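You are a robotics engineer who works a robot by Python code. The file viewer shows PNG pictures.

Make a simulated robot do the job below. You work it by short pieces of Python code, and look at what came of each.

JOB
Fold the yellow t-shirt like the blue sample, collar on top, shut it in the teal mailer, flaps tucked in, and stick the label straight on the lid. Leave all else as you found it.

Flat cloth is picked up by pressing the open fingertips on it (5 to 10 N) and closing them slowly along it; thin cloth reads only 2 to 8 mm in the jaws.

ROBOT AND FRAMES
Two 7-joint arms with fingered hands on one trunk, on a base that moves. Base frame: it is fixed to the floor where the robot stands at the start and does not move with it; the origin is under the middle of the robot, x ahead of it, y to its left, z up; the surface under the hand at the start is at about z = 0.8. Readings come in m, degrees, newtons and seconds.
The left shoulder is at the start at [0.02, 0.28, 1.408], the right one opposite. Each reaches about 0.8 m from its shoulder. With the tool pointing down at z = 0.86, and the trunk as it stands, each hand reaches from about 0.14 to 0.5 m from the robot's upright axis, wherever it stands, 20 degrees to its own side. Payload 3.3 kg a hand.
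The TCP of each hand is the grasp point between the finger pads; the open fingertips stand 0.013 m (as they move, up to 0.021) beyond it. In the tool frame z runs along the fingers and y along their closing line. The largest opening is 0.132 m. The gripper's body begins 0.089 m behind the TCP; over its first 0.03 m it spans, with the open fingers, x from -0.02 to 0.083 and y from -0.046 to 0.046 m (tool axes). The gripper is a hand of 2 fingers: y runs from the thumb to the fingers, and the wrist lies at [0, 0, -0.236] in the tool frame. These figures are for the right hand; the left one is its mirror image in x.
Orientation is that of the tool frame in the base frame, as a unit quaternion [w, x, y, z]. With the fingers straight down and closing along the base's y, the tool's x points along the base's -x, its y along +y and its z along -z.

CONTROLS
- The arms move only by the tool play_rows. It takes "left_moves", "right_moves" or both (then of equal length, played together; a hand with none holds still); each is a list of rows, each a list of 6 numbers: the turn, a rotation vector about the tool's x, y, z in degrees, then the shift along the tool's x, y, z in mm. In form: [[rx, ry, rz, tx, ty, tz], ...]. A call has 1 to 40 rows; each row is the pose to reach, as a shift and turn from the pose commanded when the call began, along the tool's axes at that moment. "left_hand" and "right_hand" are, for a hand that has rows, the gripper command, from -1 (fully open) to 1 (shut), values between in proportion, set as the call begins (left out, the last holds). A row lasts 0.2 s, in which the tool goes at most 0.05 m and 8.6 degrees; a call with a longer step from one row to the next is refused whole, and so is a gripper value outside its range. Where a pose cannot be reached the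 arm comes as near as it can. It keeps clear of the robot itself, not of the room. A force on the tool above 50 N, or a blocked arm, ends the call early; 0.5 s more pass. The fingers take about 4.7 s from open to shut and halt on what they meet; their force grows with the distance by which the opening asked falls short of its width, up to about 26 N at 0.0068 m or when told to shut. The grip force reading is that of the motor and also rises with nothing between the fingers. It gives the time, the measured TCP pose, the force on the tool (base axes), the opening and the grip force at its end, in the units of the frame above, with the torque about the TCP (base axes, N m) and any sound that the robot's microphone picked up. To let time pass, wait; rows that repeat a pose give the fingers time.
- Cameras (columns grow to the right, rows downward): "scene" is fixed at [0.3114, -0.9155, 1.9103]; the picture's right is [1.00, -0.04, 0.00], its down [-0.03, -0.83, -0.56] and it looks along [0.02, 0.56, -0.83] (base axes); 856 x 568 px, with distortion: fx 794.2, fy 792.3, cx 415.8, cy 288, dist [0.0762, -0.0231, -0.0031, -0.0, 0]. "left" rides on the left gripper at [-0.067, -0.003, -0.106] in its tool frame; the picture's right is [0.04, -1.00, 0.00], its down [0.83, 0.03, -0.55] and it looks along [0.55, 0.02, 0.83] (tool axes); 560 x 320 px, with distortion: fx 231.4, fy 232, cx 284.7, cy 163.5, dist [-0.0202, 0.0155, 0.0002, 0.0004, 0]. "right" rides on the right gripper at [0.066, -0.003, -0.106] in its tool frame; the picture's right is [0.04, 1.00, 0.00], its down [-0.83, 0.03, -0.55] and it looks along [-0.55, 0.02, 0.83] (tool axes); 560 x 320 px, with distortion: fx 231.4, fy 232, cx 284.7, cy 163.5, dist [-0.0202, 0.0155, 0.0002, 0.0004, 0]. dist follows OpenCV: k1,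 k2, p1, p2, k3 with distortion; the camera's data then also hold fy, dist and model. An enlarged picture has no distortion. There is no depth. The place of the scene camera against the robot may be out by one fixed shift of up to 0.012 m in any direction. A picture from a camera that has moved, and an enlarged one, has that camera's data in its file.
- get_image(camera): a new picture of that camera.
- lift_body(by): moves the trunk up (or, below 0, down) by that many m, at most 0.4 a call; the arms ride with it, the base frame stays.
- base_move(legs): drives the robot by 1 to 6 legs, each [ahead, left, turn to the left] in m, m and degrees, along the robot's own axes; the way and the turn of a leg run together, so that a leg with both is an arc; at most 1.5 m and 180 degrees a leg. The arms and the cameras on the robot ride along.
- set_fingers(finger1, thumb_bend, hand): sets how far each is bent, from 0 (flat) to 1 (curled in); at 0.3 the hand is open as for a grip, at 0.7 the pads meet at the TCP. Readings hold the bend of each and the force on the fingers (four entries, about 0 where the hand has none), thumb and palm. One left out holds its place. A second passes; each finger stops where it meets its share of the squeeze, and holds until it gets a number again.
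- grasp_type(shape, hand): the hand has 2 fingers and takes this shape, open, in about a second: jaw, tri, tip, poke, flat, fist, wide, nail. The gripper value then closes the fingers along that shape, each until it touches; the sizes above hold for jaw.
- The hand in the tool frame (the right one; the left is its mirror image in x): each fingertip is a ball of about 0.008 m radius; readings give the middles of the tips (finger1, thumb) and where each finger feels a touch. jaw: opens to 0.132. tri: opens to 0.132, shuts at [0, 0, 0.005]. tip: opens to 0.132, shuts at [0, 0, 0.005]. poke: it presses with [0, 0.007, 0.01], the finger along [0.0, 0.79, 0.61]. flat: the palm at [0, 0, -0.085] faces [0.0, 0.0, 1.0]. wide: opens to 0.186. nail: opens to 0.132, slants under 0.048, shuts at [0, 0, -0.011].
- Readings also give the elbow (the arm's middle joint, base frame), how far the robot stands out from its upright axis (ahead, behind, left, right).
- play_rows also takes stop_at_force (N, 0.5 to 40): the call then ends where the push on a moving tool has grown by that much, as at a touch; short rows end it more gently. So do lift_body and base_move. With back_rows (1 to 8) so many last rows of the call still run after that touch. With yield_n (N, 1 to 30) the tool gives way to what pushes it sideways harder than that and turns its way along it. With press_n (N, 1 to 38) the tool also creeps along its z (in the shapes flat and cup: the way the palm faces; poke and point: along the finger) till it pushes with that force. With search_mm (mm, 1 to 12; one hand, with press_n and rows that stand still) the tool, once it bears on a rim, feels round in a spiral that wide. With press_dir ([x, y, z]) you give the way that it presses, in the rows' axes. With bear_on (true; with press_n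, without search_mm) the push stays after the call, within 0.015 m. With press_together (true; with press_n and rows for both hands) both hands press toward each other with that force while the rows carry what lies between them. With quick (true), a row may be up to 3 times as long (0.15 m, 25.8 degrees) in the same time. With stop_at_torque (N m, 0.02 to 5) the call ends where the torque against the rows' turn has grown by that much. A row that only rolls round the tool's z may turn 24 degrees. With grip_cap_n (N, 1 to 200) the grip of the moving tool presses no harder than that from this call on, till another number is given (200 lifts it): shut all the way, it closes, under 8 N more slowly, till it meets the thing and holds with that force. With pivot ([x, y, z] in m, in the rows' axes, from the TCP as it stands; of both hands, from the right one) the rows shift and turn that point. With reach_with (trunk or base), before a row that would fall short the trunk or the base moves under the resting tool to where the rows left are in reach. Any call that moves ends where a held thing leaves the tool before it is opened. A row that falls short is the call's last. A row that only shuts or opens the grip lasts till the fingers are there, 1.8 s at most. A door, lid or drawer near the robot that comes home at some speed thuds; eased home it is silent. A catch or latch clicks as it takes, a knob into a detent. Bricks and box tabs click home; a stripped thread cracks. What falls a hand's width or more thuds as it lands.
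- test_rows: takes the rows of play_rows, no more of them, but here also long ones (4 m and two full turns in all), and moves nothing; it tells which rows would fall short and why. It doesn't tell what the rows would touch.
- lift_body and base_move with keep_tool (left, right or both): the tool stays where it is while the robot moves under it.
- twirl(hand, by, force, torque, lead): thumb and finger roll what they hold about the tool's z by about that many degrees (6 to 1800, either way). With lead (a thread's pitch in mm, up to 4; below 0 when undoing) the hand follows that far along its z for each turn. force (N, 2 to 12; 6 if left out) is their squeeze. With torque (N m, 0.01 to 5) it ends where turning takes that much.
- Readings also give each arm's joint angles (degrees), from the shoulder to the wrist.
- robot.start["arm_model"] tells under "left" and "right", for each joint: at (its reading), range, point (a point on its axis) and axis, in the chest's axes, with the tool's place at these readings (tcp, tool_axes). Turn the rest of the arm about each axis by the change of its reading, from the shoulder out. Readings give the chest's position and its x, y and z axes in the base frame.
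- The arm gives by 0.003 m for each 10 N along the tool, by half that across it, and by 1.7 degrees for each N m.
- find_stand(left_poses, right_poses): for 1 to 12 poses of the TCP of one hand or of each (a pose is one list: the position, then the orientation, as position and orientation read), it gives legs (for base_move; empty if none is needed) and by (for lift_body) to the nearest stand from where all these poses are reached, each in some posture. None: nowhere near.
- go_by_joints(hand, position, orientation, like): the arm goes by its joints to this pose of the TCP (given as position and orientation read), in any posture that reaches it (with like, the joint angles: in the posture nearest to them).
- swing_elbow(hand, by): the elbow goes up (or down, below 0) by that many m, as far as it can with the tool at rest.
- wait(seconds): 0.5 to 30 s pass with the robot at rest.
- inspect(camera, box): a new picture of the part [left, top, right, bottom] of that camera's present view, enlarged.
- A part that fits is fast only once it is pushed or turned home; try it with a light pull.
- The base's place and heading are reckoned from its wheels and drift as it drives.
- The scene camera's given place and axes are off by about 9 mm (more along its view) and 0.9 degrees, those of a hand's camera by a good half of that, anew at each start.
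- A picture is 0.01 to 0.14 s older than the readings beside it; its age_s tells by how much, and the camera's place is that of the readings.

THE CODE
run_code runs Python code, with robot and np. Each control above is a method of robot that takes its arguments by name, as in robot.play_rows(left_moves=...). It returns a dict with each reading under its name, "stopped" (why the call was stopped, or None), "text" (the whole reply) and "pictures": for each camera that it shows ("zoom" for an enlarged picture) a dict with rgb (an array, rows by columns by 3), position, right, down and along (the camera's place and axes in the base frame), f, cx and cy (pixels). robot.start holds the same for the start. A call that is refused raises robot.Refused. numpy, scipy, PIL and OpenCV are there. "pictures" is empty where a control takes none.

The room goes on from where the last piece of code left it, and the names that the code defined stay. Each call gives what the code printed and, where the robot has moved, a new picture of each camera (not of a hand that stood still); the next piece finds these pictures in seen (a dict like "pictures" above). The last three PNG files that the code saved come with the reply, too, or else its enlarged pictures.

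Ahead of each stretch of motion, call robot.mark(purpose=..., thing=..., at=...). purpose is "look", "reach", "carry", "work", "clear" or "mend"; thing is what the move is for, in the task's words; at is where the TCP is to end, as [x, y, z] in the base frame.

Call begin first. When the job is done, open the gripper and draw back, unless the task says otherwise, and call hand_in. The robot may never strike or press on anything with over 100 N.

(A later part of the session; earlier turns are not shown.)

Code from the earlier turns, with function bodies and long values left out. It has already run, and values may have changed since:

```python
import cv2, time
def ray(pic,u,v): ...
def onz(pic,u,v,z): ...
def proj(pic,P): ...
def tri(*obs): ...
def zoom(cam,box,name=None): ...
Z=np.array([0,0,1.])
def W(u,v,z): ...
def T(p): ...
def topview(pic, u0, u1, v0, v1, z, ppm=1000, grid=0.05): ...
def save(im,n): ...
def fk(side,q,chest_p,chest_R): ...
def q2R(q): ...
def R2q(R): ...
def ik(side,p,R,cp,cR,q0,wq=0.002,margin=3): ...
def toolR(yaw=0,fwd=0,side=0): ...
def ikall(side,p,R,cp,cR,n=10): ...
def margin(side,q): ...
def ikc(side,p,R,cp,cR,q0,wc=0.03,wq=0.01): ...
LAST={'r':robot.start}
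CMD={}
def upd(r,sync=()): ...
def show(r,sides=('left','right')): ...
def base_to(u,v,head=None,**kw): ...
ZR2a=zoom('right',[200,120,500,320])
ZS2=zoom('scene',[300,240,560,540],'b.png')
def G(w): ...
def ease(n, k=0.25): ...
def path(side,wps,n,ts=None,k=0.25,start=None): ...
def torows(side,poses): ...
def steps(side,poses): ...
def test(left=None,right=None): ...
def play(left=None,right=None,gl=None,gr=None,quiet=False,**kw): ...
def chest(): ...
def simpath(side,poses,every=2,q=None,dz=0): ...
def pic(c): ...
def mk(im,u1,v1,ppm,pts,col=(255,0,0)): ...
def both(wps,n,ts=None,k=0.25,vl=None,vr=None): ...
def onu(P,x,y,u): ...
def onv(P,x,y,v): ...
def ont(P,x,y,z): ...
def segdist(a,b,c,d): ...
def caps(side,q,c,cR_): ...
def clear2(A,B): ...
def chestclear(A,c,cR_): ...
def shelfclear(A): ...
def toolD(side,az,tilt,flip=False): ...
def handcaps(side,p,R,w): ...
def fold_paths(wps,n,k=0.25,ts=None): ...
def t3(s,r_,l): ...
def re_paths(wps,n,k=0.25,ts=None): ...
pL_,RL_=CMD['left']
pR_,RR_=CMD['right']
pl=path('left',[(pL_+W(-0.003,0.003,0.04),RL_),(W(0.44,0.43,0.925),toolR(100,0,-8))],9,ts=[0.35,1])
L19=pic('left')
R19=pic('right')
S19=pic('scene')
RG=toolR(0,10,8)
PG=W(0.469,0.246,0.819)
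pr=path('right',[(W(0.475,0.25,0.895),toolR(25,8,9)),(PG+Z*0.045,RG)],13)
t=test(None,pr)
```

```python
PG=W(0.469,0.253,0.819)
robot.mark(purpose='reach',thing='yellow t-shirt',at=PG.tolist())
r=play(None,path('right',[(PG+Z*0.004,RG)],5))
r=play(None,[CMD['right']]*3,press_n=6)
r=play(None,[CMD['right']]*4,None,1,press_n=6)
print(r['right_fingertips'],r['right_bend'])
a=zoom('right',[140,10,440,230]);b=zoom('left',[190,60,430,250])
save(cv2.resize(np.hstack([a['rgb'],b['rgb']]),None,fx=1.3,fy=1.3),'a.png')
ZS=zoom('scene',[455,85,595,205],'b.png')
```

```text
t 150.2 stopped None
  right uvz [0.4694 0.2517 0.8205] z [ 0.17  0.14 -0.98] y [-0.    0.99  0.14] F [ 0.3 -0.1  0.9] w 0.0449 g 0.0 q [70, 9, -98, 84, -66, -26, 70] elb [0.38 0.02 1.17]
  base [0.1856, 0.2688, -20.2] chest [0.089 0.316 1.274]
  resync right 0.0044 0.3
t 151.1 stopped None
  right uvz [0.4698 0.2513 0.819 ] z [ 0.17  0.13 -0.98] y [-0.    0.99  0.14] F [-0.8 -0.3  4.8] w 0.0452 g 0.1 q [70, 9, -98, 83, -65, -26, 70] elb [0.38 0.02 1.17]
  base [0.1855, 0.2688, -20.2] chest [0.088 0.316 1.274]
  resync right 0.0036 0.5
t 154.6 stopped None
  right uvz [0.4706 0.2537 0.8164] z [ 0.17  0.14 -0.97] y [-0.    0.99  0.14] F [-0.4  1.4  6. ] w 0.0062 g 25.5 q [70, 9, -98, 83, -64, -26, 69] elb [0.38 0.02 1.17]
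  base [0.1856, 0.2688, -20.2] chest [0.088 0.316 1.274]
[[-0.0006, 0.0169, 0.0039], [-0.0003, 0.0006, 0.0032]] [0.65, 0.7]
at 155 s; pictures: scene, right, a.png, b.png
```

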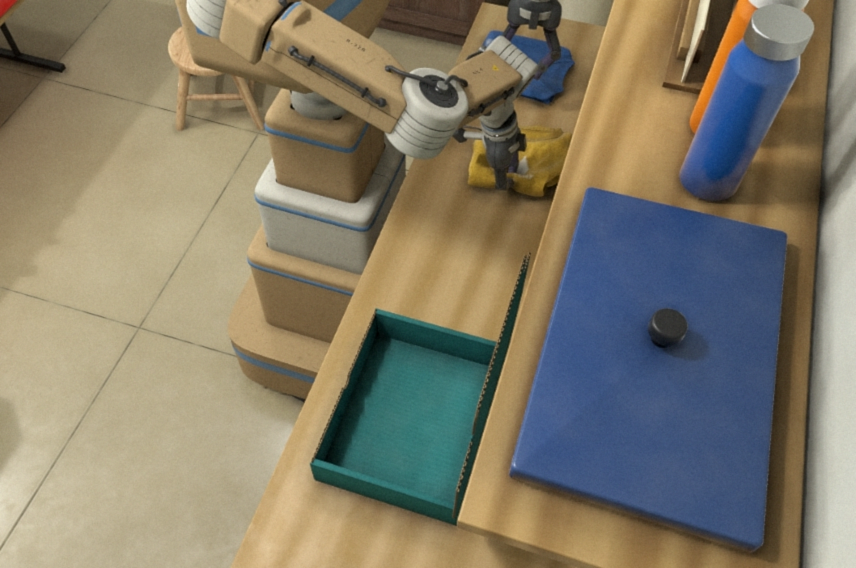

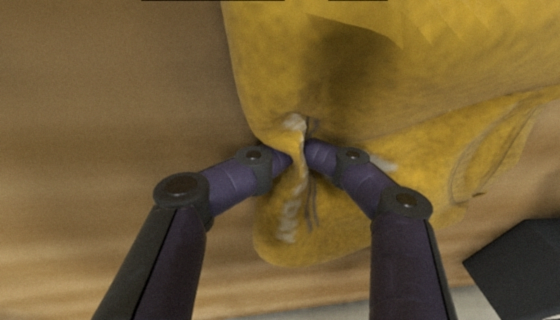

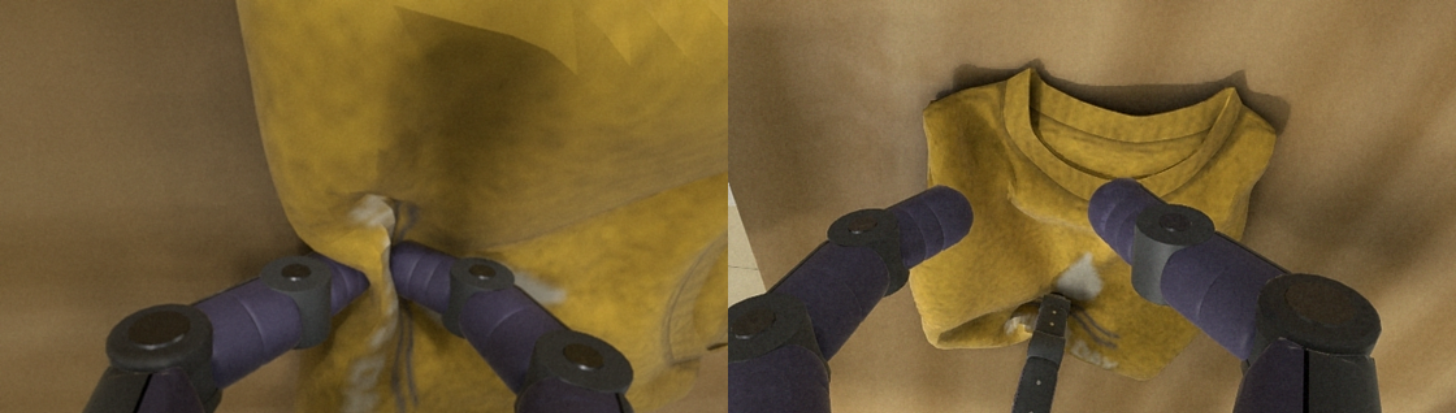

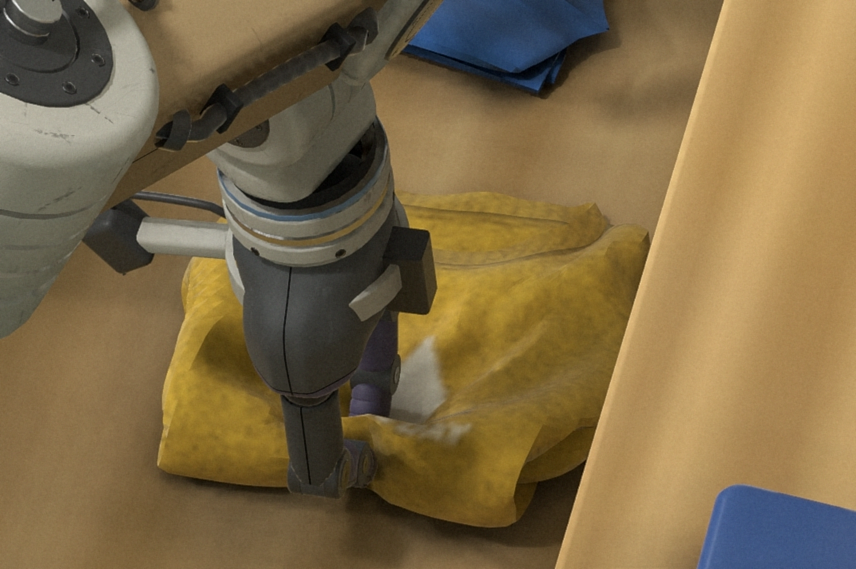

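```python
show(LAST['r'])
robot.mark(purpose='carry',thing='yellow t-shirt',at=W(0.455,-0.335,0.85).tolist())
pR_,RR_=CMD['right']
pr=path('right',[(W(0.467,0.243,0.838),RG),(W(0.458,0.20,0.85),toolR(0,10,14))],6)
r=play(None,pr)
a=zoom('right',[140,10,520,280]);b=zoom('left',[190,90,430,270])
save(cv2.resize(np.hstack([a['rgb'],b['rgb']]),None,fx=1.3,fy=1.3),'a.png')
ZS=zoom('scene',[445,105,595,235],'b.png')
```

```text
t 154.6 stopped None
  left uvz [0.4397 0.4295 0.9218] z [-0.01 -0.14 -0.99] y [-0.98 -0.17  0.03] F [ 0.  -0.3 -0.1] w 0.0316 g 0.2 q [92, 18, -104, 102, -69, 0, 4] elb [0.39 0.66 1.27]
  right uvz [0.4706 0.2537 0.8164] z [ 0.17  0.14 -0.97] y [-0.    0.99  0.14] F [-0.4  1.4  6. ] w 0.0062 g 25.5 q [70, 9, -98, 83, -64, -26, 69] elb [0.38 0.02 1.17]
  base [0.1856, 0.2688, -20.2] chest [0.088 0.316 1.274]
t 156.4 stopped None
  right uvz [0.4578 0.1985 0.849 ] z [ 0.18  0.23 -0.96] y [0.   0.97 0.24] F [ 0.2  0.4 -0.1] w 0.0059 g 26.1 q [70, 26, -93, 102, -64, -26, 69] elb [ 0.36 -0.07  1.18]
  base [0.1856, 0.2688, -20.2] chest [0.089 0.315 1.274]
at 158 s; pictures: scene, right, a.png, b.png
```

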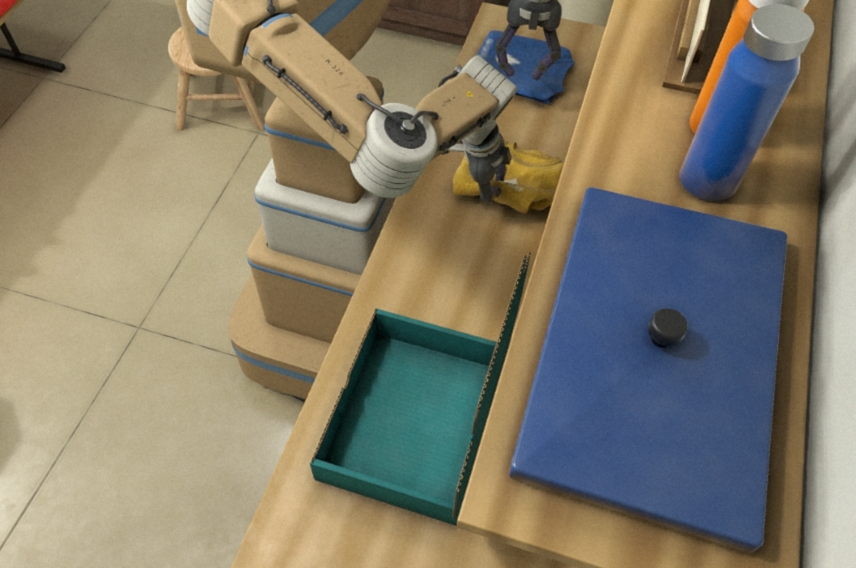

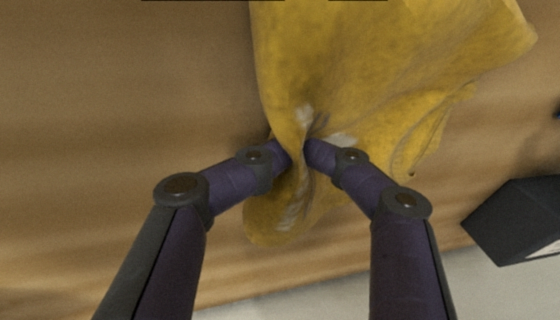

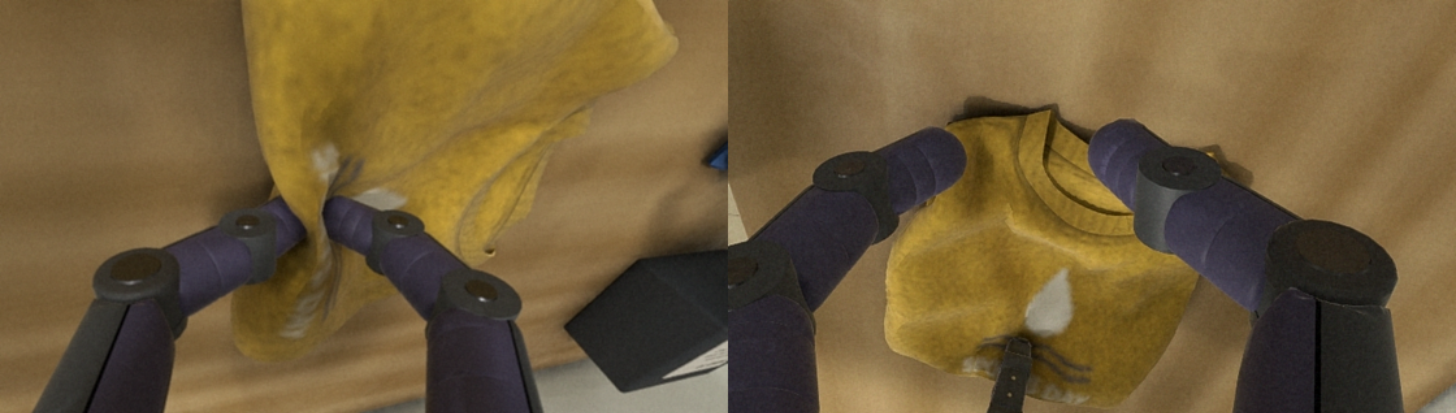

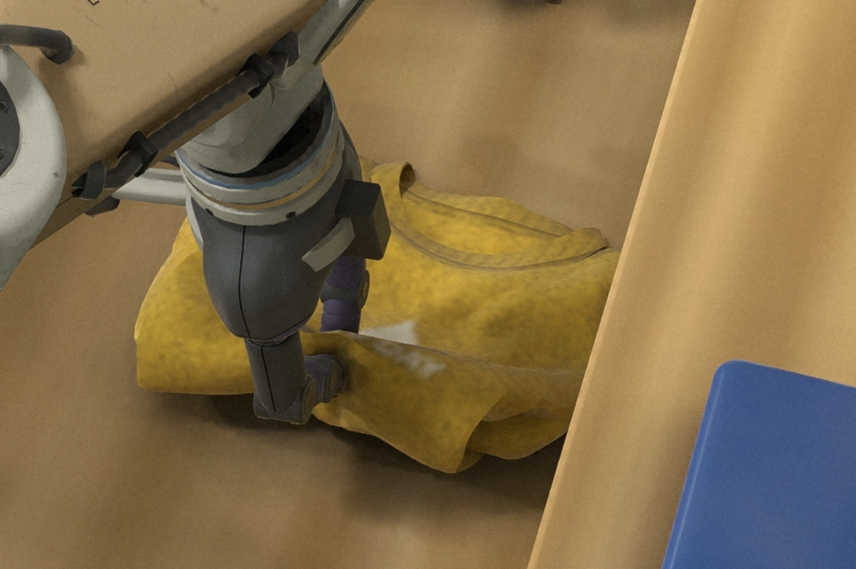

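```python
L21=pic('left');R21=pic('right');S21=pic('scene')
save(np.hstack([topview(P,0.33,0.62,0.13,0.43,0.82,1600,0.02) for P in (L21,R21,S21)]),'a.png')
# mailer corners from earlier views (right camera + scene)
for nm,a,b in (('front-right top',(ZR2a,86,401-318),(ZS2,203,423)),('front-left top',(ZR2a,495,415-318),(ZS2,326,130)),('front-right bottom',(ZR2a,104,355-318),(ZS2,209,457))):
    p,e=tri(a,b);print(nm,T(p).round(4),e)
for z in (0.86,0.865,0.87): print(z,[ont(ZR2a,x,y-318,z).round(3) for x,y in ((86,401),(495,415),(103,404),(475,418),(104,583),(116,580))])
print([ont(ZR2a,x,y-318,0.8).round(3) for x,y in ((104,355),(440,367),(124,527),(350,533))])
```

```text
front-right top [ 0.3464 -0.3903  0.8609] [0.0067, 0.0067]
front-left top [ 0.3417 -0.1275  0.8712] [0.0067, 0.0067]
front-right bottom [ 0.3458 -0.3907  0.7956] [0.0088, 0.0088]
0.86 [array([ 0.351, -0.385,  0.86 ]), array([ 0.35 , -0.106,  0.86 ]), array([ 0.353, -0.374,  0.86 ]), array([ 0.353, -0.118,  0.86 ]), array([ 0.576, -0.386,  0.86 ]), array([ 0.57 , -0.374,  0.86 ])]
0.865 [array([ 0.348, -0.384,  0.865]), array([ 0.346, -0.111,  0.865]), array([ 0.35 , -0.373,  0.865]), array([ 0.349, -0.123,  0.865]), array([ 0.566, -0.385,  0.865]), array([ 0.561, -0.373,  0.865])]
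0.87 [array([ 0.344, -0.383,  0.87 ]), array([ 0.342, -0.117,  0.87 ]), array([ 0.346, -0.372,  0.87 ]), array([ 0.345, -0.129,  0.87 ]), array([ 0.557, -0.384,  0.87 ]), array([ 0.551, -0.372,  0.87 ])]
[array([ 0.349, -0.383,  0.8  ]), array([ 0.347, -0.109,  0.8  ]), array([ 0.569, -0.373,  0.8  ]), array([ 0.567, -0.114,  0.8  ])]
at 158 s; pictures: a.png
```

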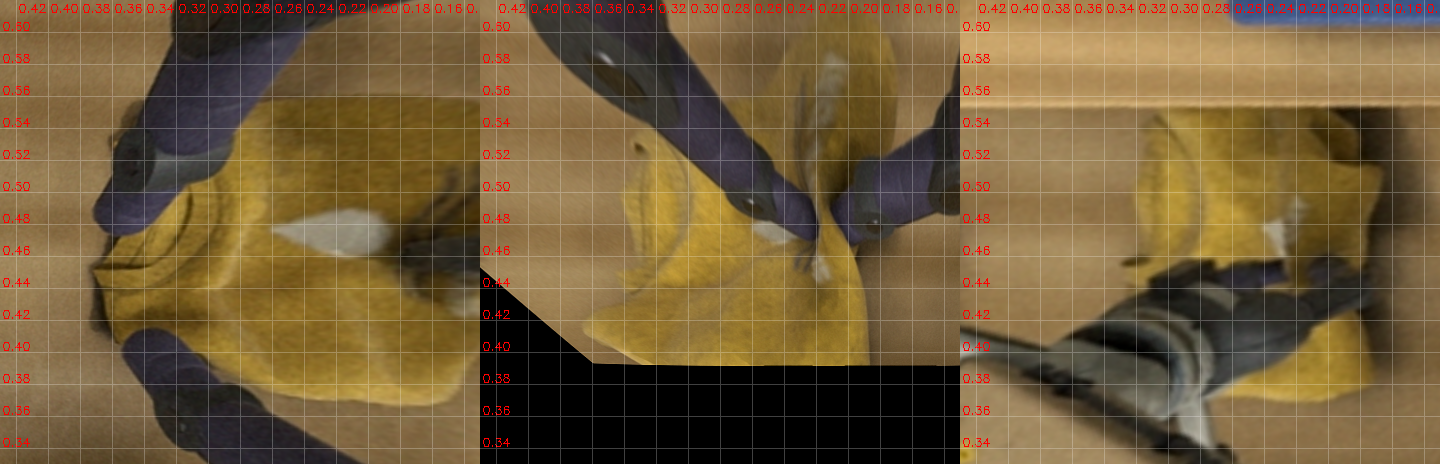

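```python
r=base_to(0.07,0.315-0.215)
L22=pic('left');R22=pic('right');S22=pic('scene')
ZS=zoom('scene',[380,170,580,380],'b.png')
save(np.hstack([topview(P,0.31,0.62,-0.16,0.22,0.82,1400,0.02) for P in (L22,R22,S22)]),'a.png')
```

```text
leg [-0.0105, -0.2167, -0.2349]
t 159.6 stopped None
  left uvz [0.4288 0.209  0.9224] z [-0.01 -0.14 -0.99] y [-0.99 -0.17  0.03] F [-0.2 -0.3 -0.1] w 0.0316 g 0.1 q [92, 18, -104, 102, -69, 0, 4] elb [0.38 0.44 1.27]
  right uvz [ 0.4458 -0.0211  0.8489] z [ 0.18  0.23 -0.96] y [0.01 0.97 0.24] F [0.1 0.3 0.1] w 0.0059 g 25.6 q [70, 26, -93, 102, -64, -26, 69] elb [ 0.35 -0.29  1.18]
  base [0.101, 0.0688, -20.5] chest [0.077 0.098 1.274]
at 160 s; pictures: scene, right, left, b.png, a.png
```

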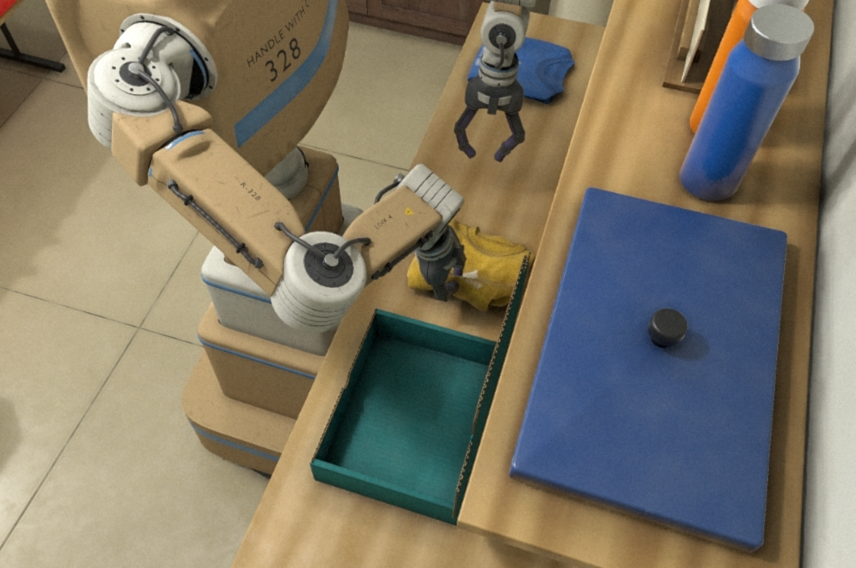

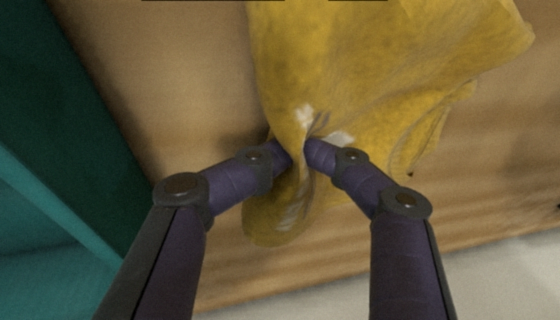

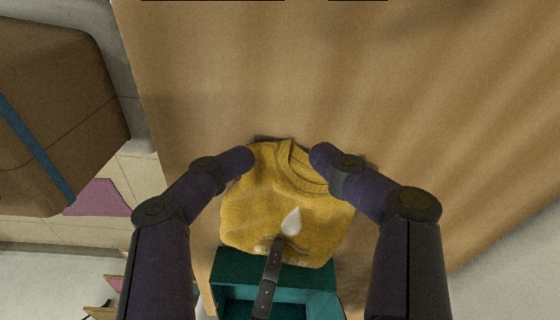

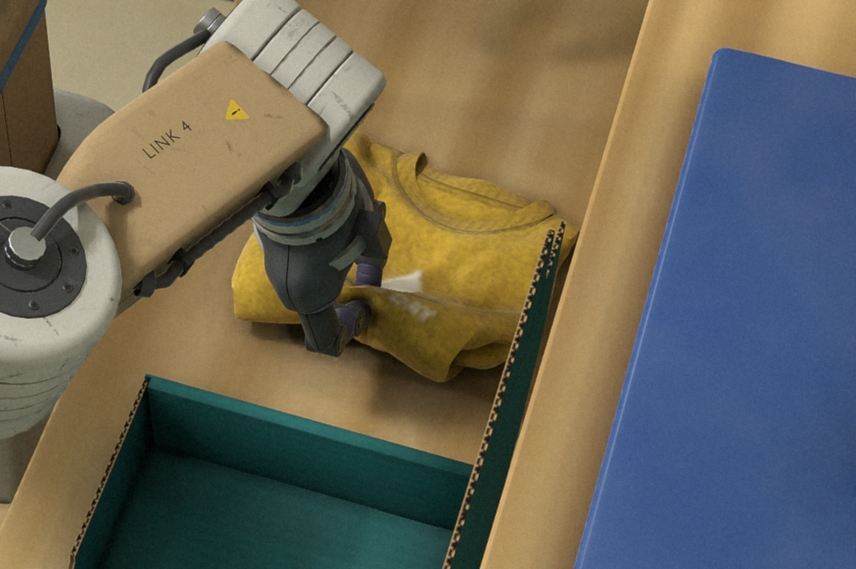

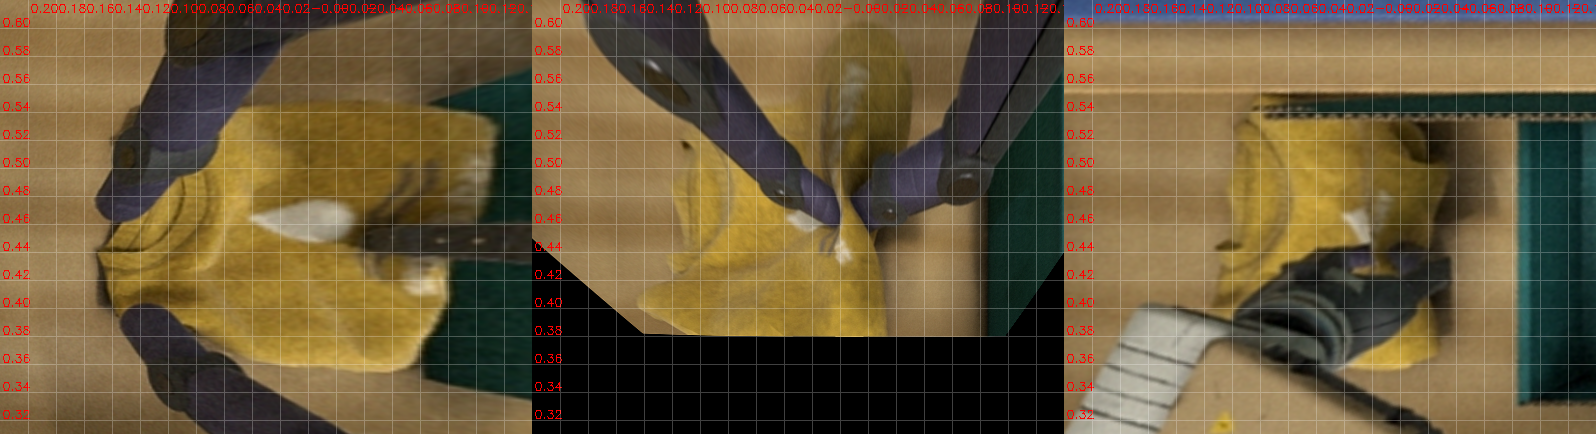

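```python
robot.mark(purpose='carry',thing='yellow t-shirt',at=W(0.447,-0.30,0.875).tolist())
pr=path('right',[(W(0.444,-0.05,0.90),toolR(5,10,14)),(W(0.443,-0.115,0.935),toolR(9,10,14)),(W(0.445,-0.205,0.92),toolR(9,10,12)),(W(0.447,-0.295,0.878),toolR(9,10,6))],22)
pl=path('left',[(W(0.44,0.04,0.975),toolR(92,0,-12))],22)
t=test(pl,pr);q=simpath('right',pr,6)
if 'every row is in reach' in t['text']:
    r=play(pl,pr)
    L23=pic('left');R23=pic('right');S23=pic('scene')
    ZS=zoom('scene',[320,260,540,520],'b.png')
    a=zoom('right',[140,0,560,300]);b=zoom('left',[170,110,430,300])
    save(cv2.resize(np.hstack([a['rgb'],b['rgb']]),None,fx=1.3,fy=1.3),'a.png')
```

```text
L steps (np.float64(0.0098), np.float64(0.5))
R steps (np.float64(0.0193), np.float64(1.6))
every row is in reach
left fingertips at the last pose, as now bent (base frame): [[0.405, -0.109, 0.971], [0.45, -0.123, 0.971]]
right fingertips at the last pose, as now bent (base frame): [[0.32, -0.415, 0.876], [0.317, -0.431, 0.876]]
   5 [ 0.444 -0.059  0.908] [  88   34 -105  113  -59  -15   70] err 0.000 0.0 elb [ 0.35 -0.32  1.25] j5 [ 0.41 -0.14  1.2 ]
   11 [ 0.444 -0.161  0.93 ] [  94   52 -109  117  -59   -8   54] err 0.000 0.0 elb [ 0.29 -0.39  1.28] j5 [ 0.4  -0.23  1.22]
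   17 [ 0.446 -0.263  0.897] [  92   62 -113  108  -56   -7   35] err 0.000 0.0 elb [ 0.25 -0.43  1.27] j5 [ 0.4  -0.31  1.2 ]
   21 [ 0.447 -0.295  0.878] [  91   63 -115  103  -54   -7   29] err 0.000 0.0 elb [ 0.24 -0.43  1.26] j5 [ 0.4  -0.33  1.18]
t 165.3 stopped None
  left uvz [0.4401 0.0412 0.9749] z [ 0.   -0.21 -0.98] y [-1.   -0.04  0.01] F [-0.1 -0.5 -0.1] w 0.0316 g 0.0 q [97, -10, -99, 75, -69, 9, -1] elb [0.37 0.3  1.3 ]
  right uvz [ 0.4471 -0.2939  0.8785] z [ 0.17  0.1  -0.98] y [-0.16  0.98  0.08] F [0.3 0.2 0.2] w 0.0059 g 26.1 q [75, 65, -91, 103, -64, -11, 26] elb [ 0.23 -0.43  1.23]
  base [0.1011, 0.0689, -20.5] chest [0.077 0.096 1.274]
at 165 s; pictures: scene, right, left, b.png, a.png
```

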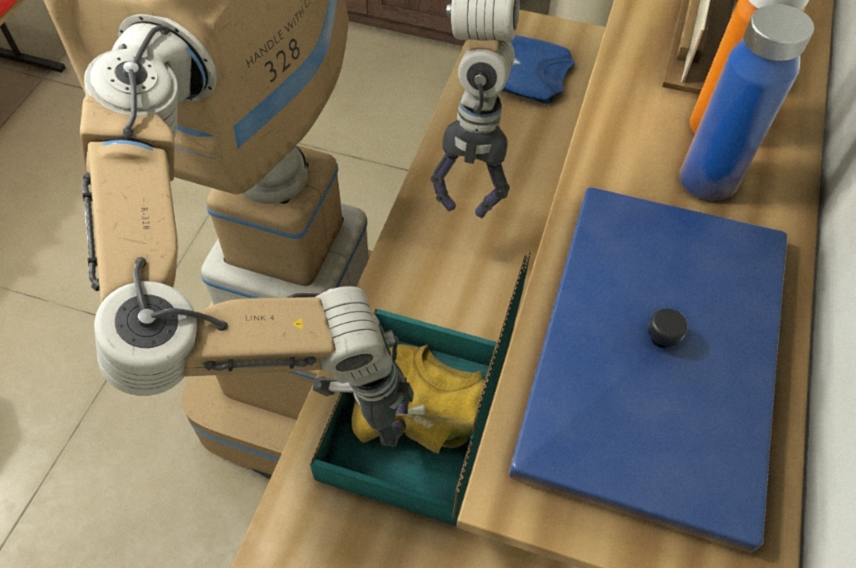

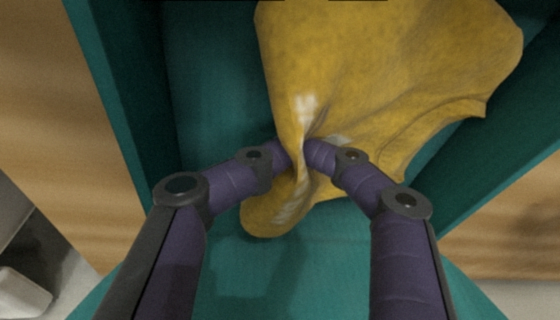

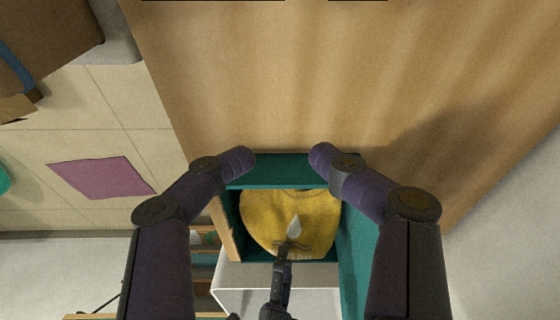

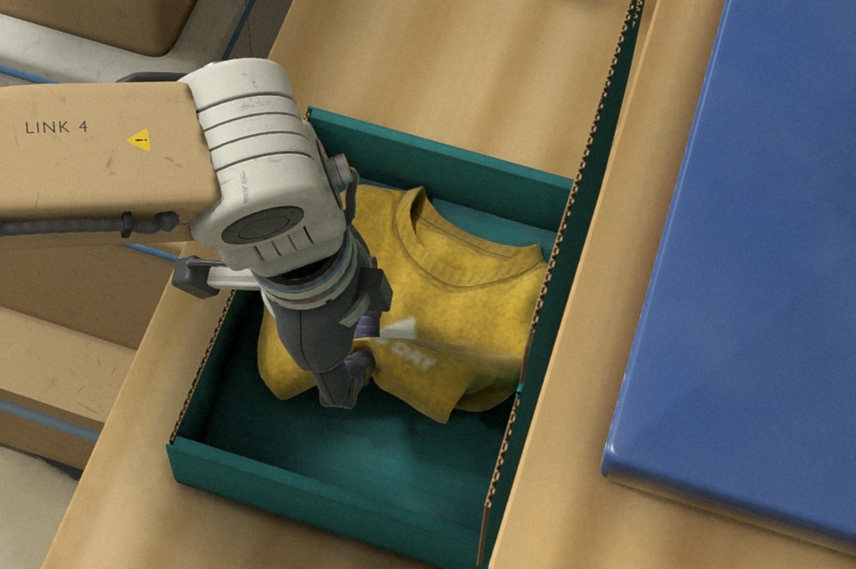

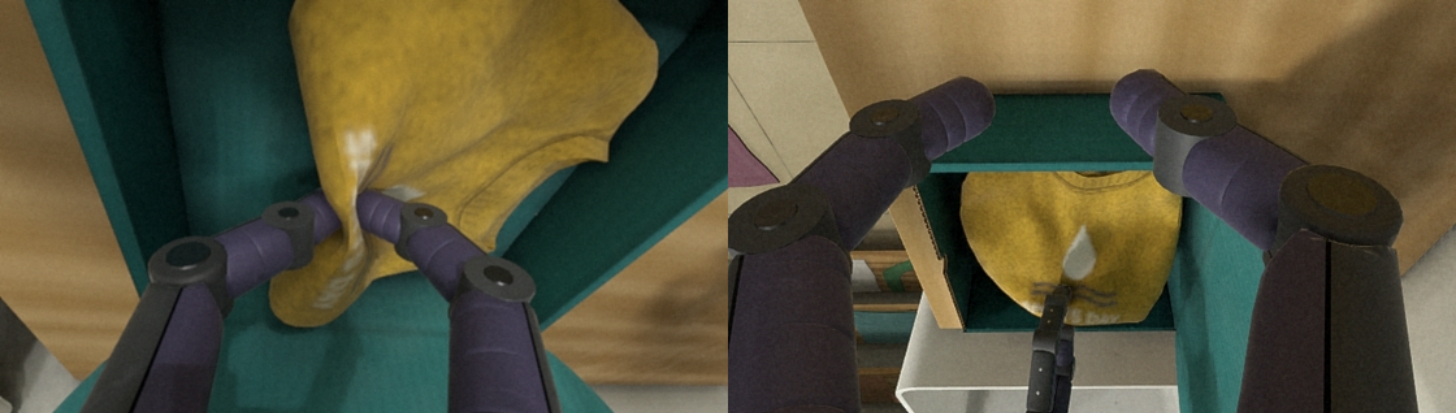

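```python
pr=path('right',[(W(0.442,-0.316,0.853),toolR(8,10,-3)),(W(0.441,-0.317,0.836),toolR(7,10,-10))],6)
t=test(None,pr)
r=play(None,pr)
robot.mark(purpose='clear',thing='yellow t-shirt',at=W(0.43,-0.31,0.95).tolist())
r=play(None,[CMD['right']],None,G(0.024))
pr=path('right',[(W(0.441,-0.312,0.875),toolR(7,10,-8)),(W(0.425,-0.31,0.955),toolR(20,8,3))],8)
r=play(None,pr)
L24=pic('left');R24=pic('right');S24=pic('scene')
ZS=zoom('scene',[320,290,540,530],'b.png')
save(np.hstack([topview(P,0.32,0.60,-0.41,-0.08,0.82,1500,0.02) for P in (R24,S24)]),'a.png')
```

```text
R steps (np.float64(0.0131), np.float64(3.2))
every row is in reach
right fingertips at the last pose, as now bent (base frame): [[0.307, -0.435, 0.83], [0.303, -0.451, 0.834]]
t 167.0 stopped None
  right uvz [ 0.4405 -0.3157  0.837 ] z [ 0.17 -0.17 -0.97] y [-0.12  0.97 -0.19] F [0.5 0.4 0.6] w 0.0059 g 25.9 q [71, 56, -96, 101, -69, -29, 35] elb [ 0.26 -0.41  1.21]
  base [0.1011, 0.0689, -20.5] chest [0.077 0.096 1.274]
t 168.2 stopped None
  right uvz [ 0.4407 -0.3155  0.8372] z [ 0.17 -0.17 -0.97] y [-0.12  0.97 -0.19] F [0.1 0.3 0.4] w 0.0242 g 0.1 q [71, 56, -96, 101, -70, -29, 36] elb [ 0.26 -0.41  1.21]
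  base [0.1011, 0.0689, -20.5] chest [0.077 0.096 1.274]
t 170.4 stopped None
  right uvz [ 0.4254 -0.3086  0.9559] z [ 0.14  0.05 -0.99] y [-0.33  0.94  0.  ] F [0.3 0.3 0.2] w 0.0242 g 0.0 q [98, 69, -102, 114, -76, -4, 25] elb [ 0.22 -0.44  1.28]
  base [0.1011, 0.0689, -20.5] chest [0.077 0.096 1.274]
at 170 s; pictures: scene, right, b.png, a.png
```

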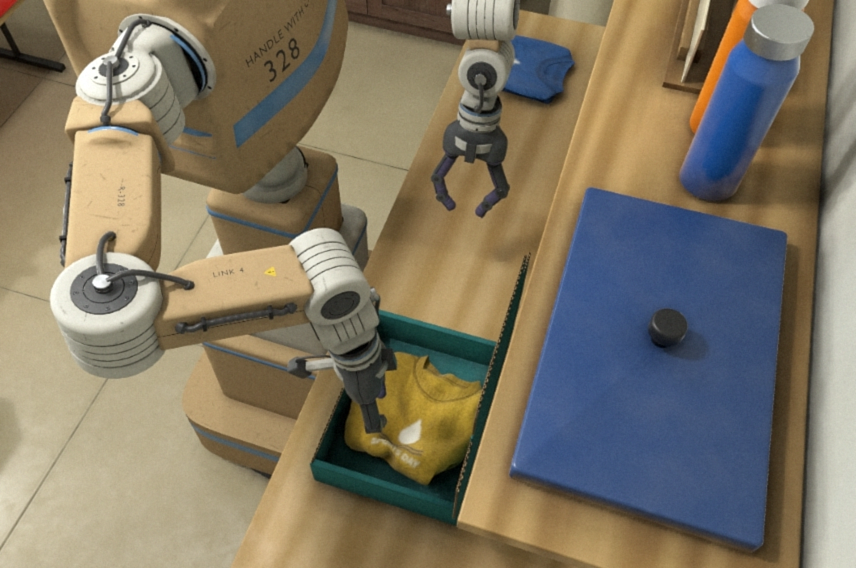

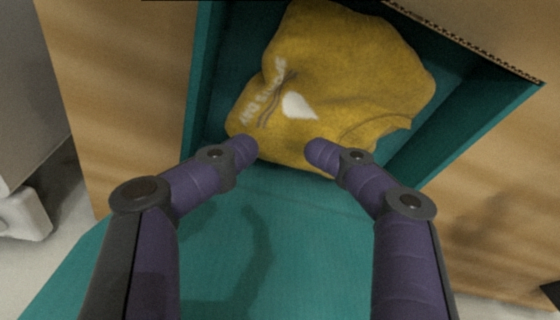

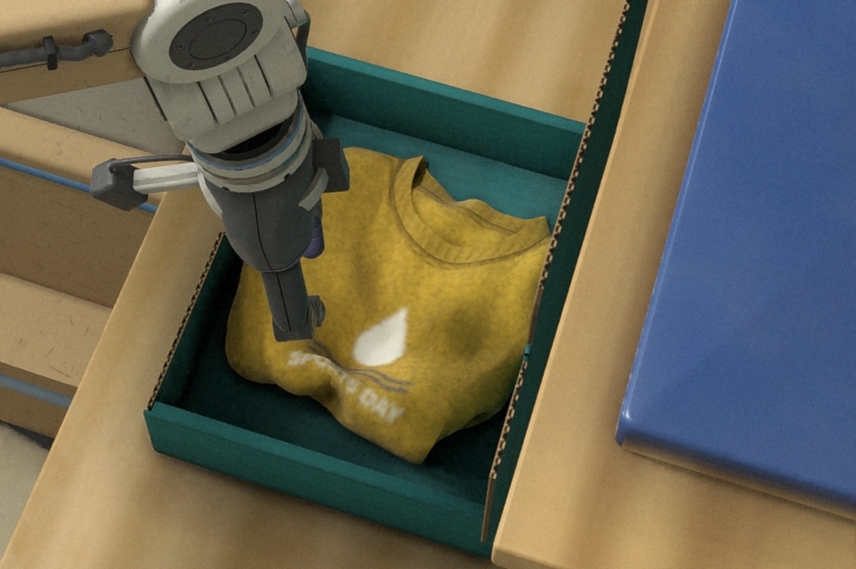

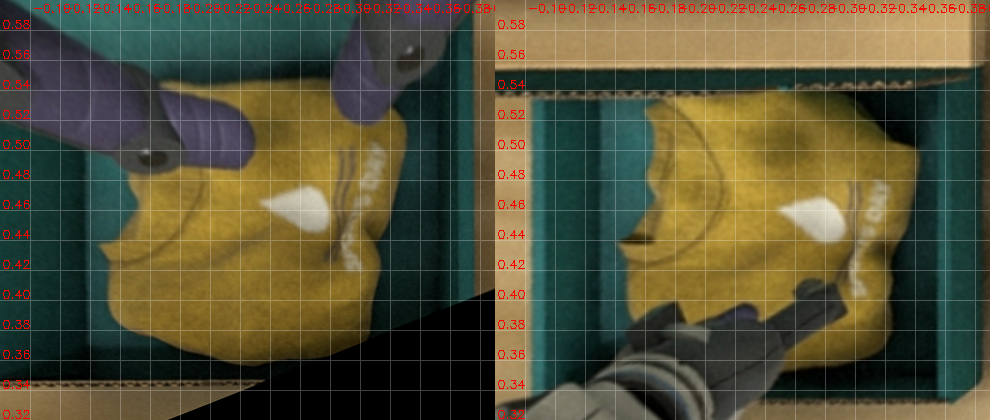

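```python
ZRa=zoom('right',[200,0,470,190]);ZSa=zoom('scene',[335,340,495,495])
save(np.hstack([cv2.resize(ZRa['rgb'],None,fx=1.5,fy=1.5,interpolation=cv2.INTER_CUBIC)[:477],ZSa['rgb'][60:537,100:800]]),'a.png')
def sweep(A,B,u0,u1,v0,v1,zs,ppm=1000,win=17,offB=np.zeros(3)):
    B=dict(B);B['position']=np.array(B['position'])+offB
    best=None
    for z in zs:
        a=topview(A,u0,u1,v0,v1,z,ppm,0).astype(np.float32).mean(2);b=topview(B,u0,u1,v0,v1,z,ppm,0).astype(np.float32).mean(2)
        hp=lambda x:cv2.GaussianBlur(x,(0,0),1.0)-cv2.GaussianBlur(x,(0,0),5)
        a=hp(a);b=hp(b);bl=lambda x:cv2.blur(x,(win,win))
        n=bl(a*b)/np.sqrt(bl(a*a)*bl(b*b)+1e-6)
        if best is None: best=n.copy();zz=np.full(n.shape,z)
        else: m=n>best;best[m]=n[m];zz[m]=z
    return zz,best
# scene-camera offset against the hand camera, from the mailer's top corners
for nm,a,b in (('front-left top',(R24,545,82),(S24,376,310)),):
    print(nm,ont(*a,0.866),ont(*b,0.866))
print('logo tip',tri((R24,318,117),(S24,421,419)),'collar tip',tri((R24,411,128),(S24,429,356)))
print(T(tri((R24,318,117),(S24,421,419))[0]),T(tri((R24,411,128),(S24,429,356))[0]))
```

```text
front-left top [ 0.3435 -0.1153  0.866 ] [ 0.3447 -0.1343  0.866 ]
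logo tip (array([ 0.3422, -0.4054,  0.8188]), [0.0068, 0.0068]) collar tip (array([ 0.3556, -0.2978,  0.8211]), [0.0077, 0.0077])
[ 0.4622 -0.2604  0.8188] [ 0.4371 -0.1549  0.8211]
at 170 s; pictures: a.png
```

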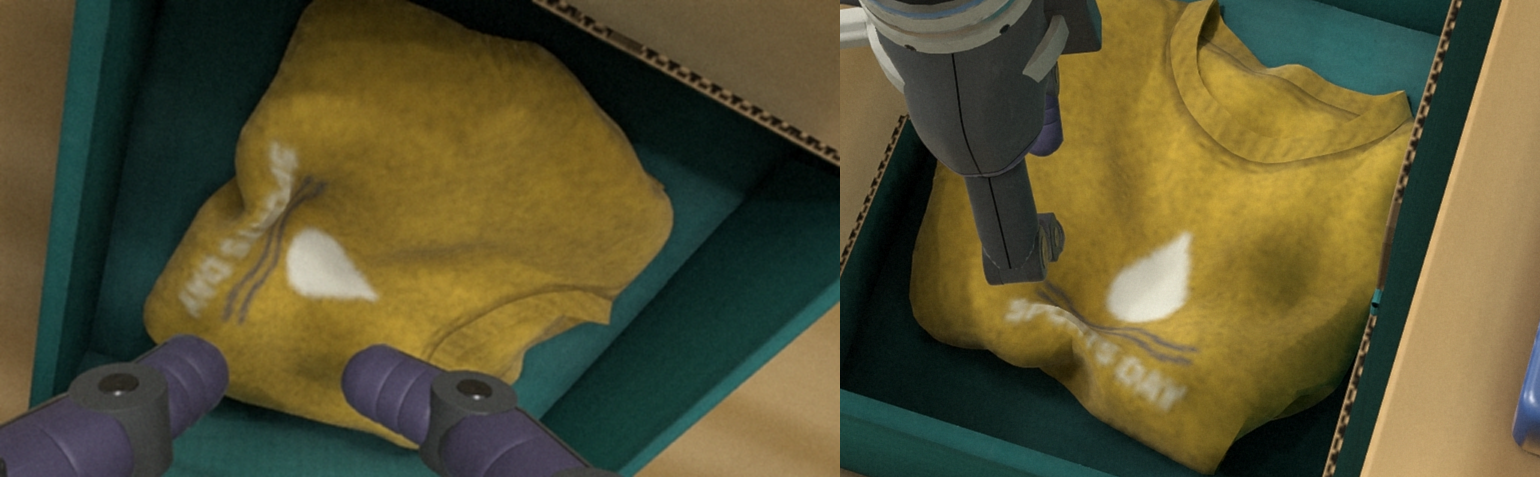

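```python
off=W(0.0,0.017,0)
def shifted(P,off):
    B=dict(P);B['position']=np.array(P['position'])+off;return B
Sb=shifted(ZSa,off)
for nm,a,b in (('logo tip',(377/1.5,300/1.5),(1188-840+100,233+60)),('collar tip',(611/1.5,322/1.5),(1208-840+100,0+60)),('S',(283/1.5,150/1.5),(1015-840+100,312+60)),('Y',(190/1.5,308/1.5),(1175-840+100,398+60)),('wave',(226/1.5,320/1.5),(1194-840+100,362+60))):
    p,e=tri((ZRa,*a),(Sb,*b));print(nm,T(p).round(3),e)
zz,best=sweep(ZRa,ZSa,0.34,0.58,-0.37,-0.12,np.arange(0.805,0.87,0.002),ppm=1500,win=31,offB=off)
import matplotlib
cm=cv2.applyColorMap(np.clip((zz-0.805)/0.06*255,0,255).astype(np.uint8),cv2.COLORMAP_JET)[...,::-1].copy();cm[best<0.35]=0
for y in range(30,zz.shape[0],45):
    for x in range(25,zz.shape[1],50):
        if best[y,x]>0.35: cv2.putText(cm,'%d'%((zz[y,x]-0.8)*1000),(x-8,y+4),0,0.4,(255,255,255),1)
save(cv2.resize(np.hstack([cm,topview(ZRa,0.34,0.58,-0.37,-0.12,0.83,1500,0.02),topview(Sb,0.34,0.58,-0.37,-0.12,0.83,1500,0.02)]),None,fx=1.3,fy=1.3),'a.png')
```

```text
logo tip [ 0.463 -0.255  0.827] [0.0004, 0.0004]
collar tip [ 0.436 -0.146  0.82 ] [0.0011, 0.0011]
S [ 0.412 -0.319  0.85 ] [0.0003, 0.0003]
Y [ 0.482 -0.332  0.85 ] [0.0004, 0.0004]
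wave [ 0.484 -0.316  0.848] [0.0004, 0.0004]
Traceback (most recent call last):
  File "code75", line 9, in <module>
    import matplotlib
ModuleNotFoundError: No module named 'matplotlib'
at 170 s; pictures: none, as the robot has not moved
```

```python
cm=cv2.applyColorMap(np.clip((zz-0.805)/0.06*255,0,255).astype(np.uint8),cv2.COLORMAP_JET)[...,::-1].copy();cm[best<0.35]=0
for y in range(30,zz.shape[0],45):
    for x in range(25,zz.shape[1],50):
        if best[y,x]>0.35: cv2.putText(cm,'%d'%((zz[y,x]-0.8)*1000),(x-8,y+4),0,0.4,(255,255,255),1)
save(cv2.resize(np.hstack([cm,topview(ZRa,0.34,0.58,-0.37,-0.12,0.83,1500,0.02),topview(Sb,0.34,0.58,-0.37,-0.12,0.83,1500,0.02)]),None,fx=1.3,fy=1.3),'a.png')
```

```text
at 170 s; pictures: a.png
```

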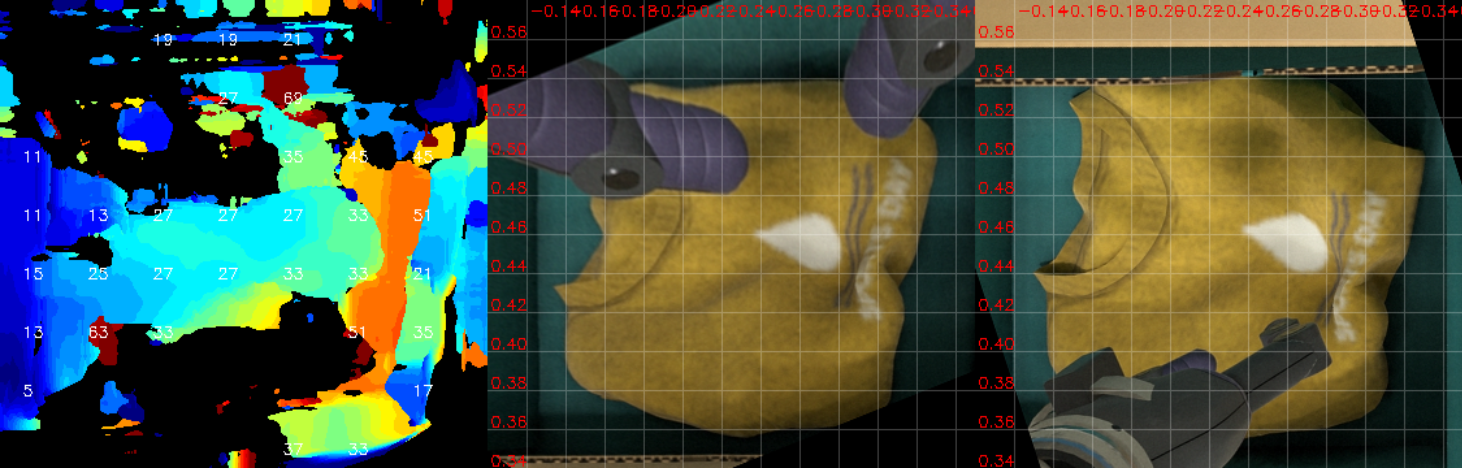

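```python
RSm=toolR(84,4,0)
robot.mark(purpose='work',thing='yellow t-shirt',at=W(0.446,-0.33,0.834).tolist())
pr=path('right',[(W(0.452,-0.235,0.90),toolR(75,5,0)),(W(0.455,-0.215,0.868),RSm)],10)
t=test(None,pr)
r=play(None,pr,None,G(0.075))
pr=path('right',[(W(0.454,-0.228,0.836),RSm),(W(0.45,-0.28,0.835),RSm),(W(0.446,-0.325,0.833),RSm)],12,k=0.15)
r=play(None,pr,stop_at_force=6)
ZS=zoom('scene',[320,290,540,530],'b.png')
```

```text
R steps (np.float64(0.0238), np.float64(7.9))
every row is in reach
right fingertips at the last pose, as now bent (base frame): [[0.334, -0.351, 0.862], [0.371, -0.369, 0.865]]
t 172.7 stopped None
  right uvz [ 0.4551 -0.2131  0.8689] z [ 0.07 -0.   -1.  ] y [-0.99  0.11 -0.07] F [0.1 0.3 0.4] w 0.0745 g 0.0 q [87, 42, -110, 100, -66, -10, -28] elb [ 0.32 -0.36  1.25]
  base [0.1011, 0.0689, -20.5] chest [0.078 0.097 1.276]
t 178.4 stopped None
  right uvz [ 0.4455 -0.3239  0.8342] z [ 0.07  0.   -1.  ] y [-0.99  0.11 -0.06] F [0.3 1.2 0.7] w 0.0749 g 0.0 q [83, 56, -113, 91, -58, -7, -50] elb [ 0.27 -0.41  1.24]
  base [0.1011, 0.0689, -20.5] chest [0.077 0.096 1.276]
at 179 s; pictures: scene, right, b.png
```

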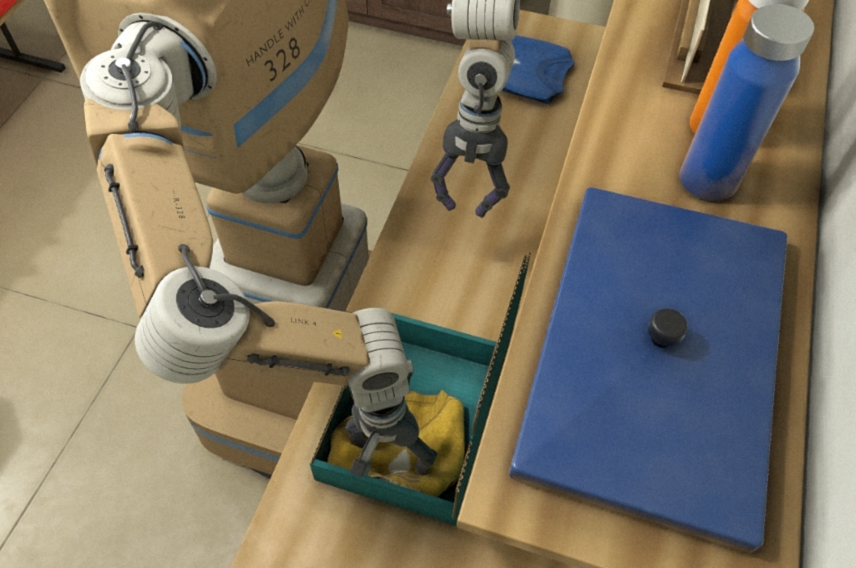

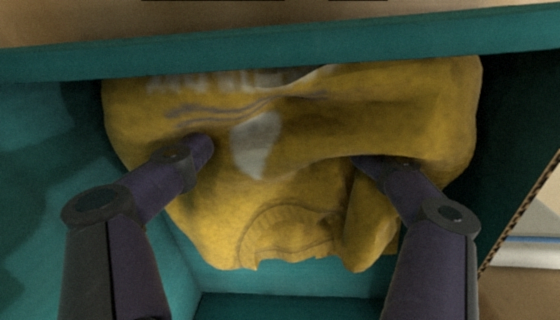

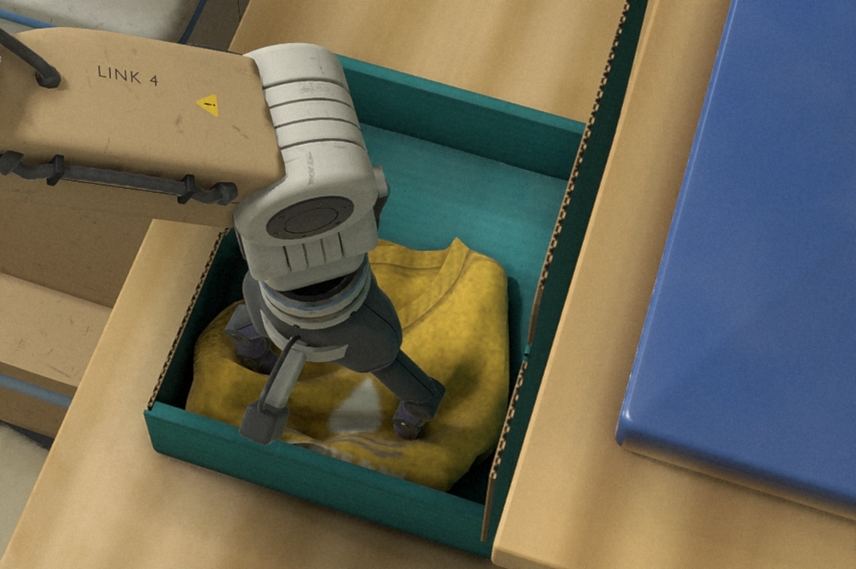

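```python
robot.mark(purpose='mend',thing='yellow t-shirt',at=W(0.452,-0.272,0.832).tolist())
pr=path('right',[(W(0.451,-0.272,0.832),RSm)],7,k=0.15)
r=play(None,pr)
ZS=zoom('scene',[320,290,540,530],'b.png')
a=zoom('left',[190,140,390,290]);save(cv2.resize(a['rgb'],None,fx=1.5,fy=1.5),'a.png')
```

```text
t 181.1 stopped None
  right uvz [ 0.4504 -0.2707  0.8333] z [ 0.07 -0.   -1.  ] y [-0.99  0.11 -0.07] F [-0.3 -0.1  0.7] w 0.0753 g 0.0 q [84, 49, -114, 95, -59, -9, -40] elb [ 0.3  -0.39  1.24]
  base [0.1011, 0.0689, -20.5] chest [0.077 0.096 1.274]
at 181 s; pictures: scene, right, b.png, a.png
```

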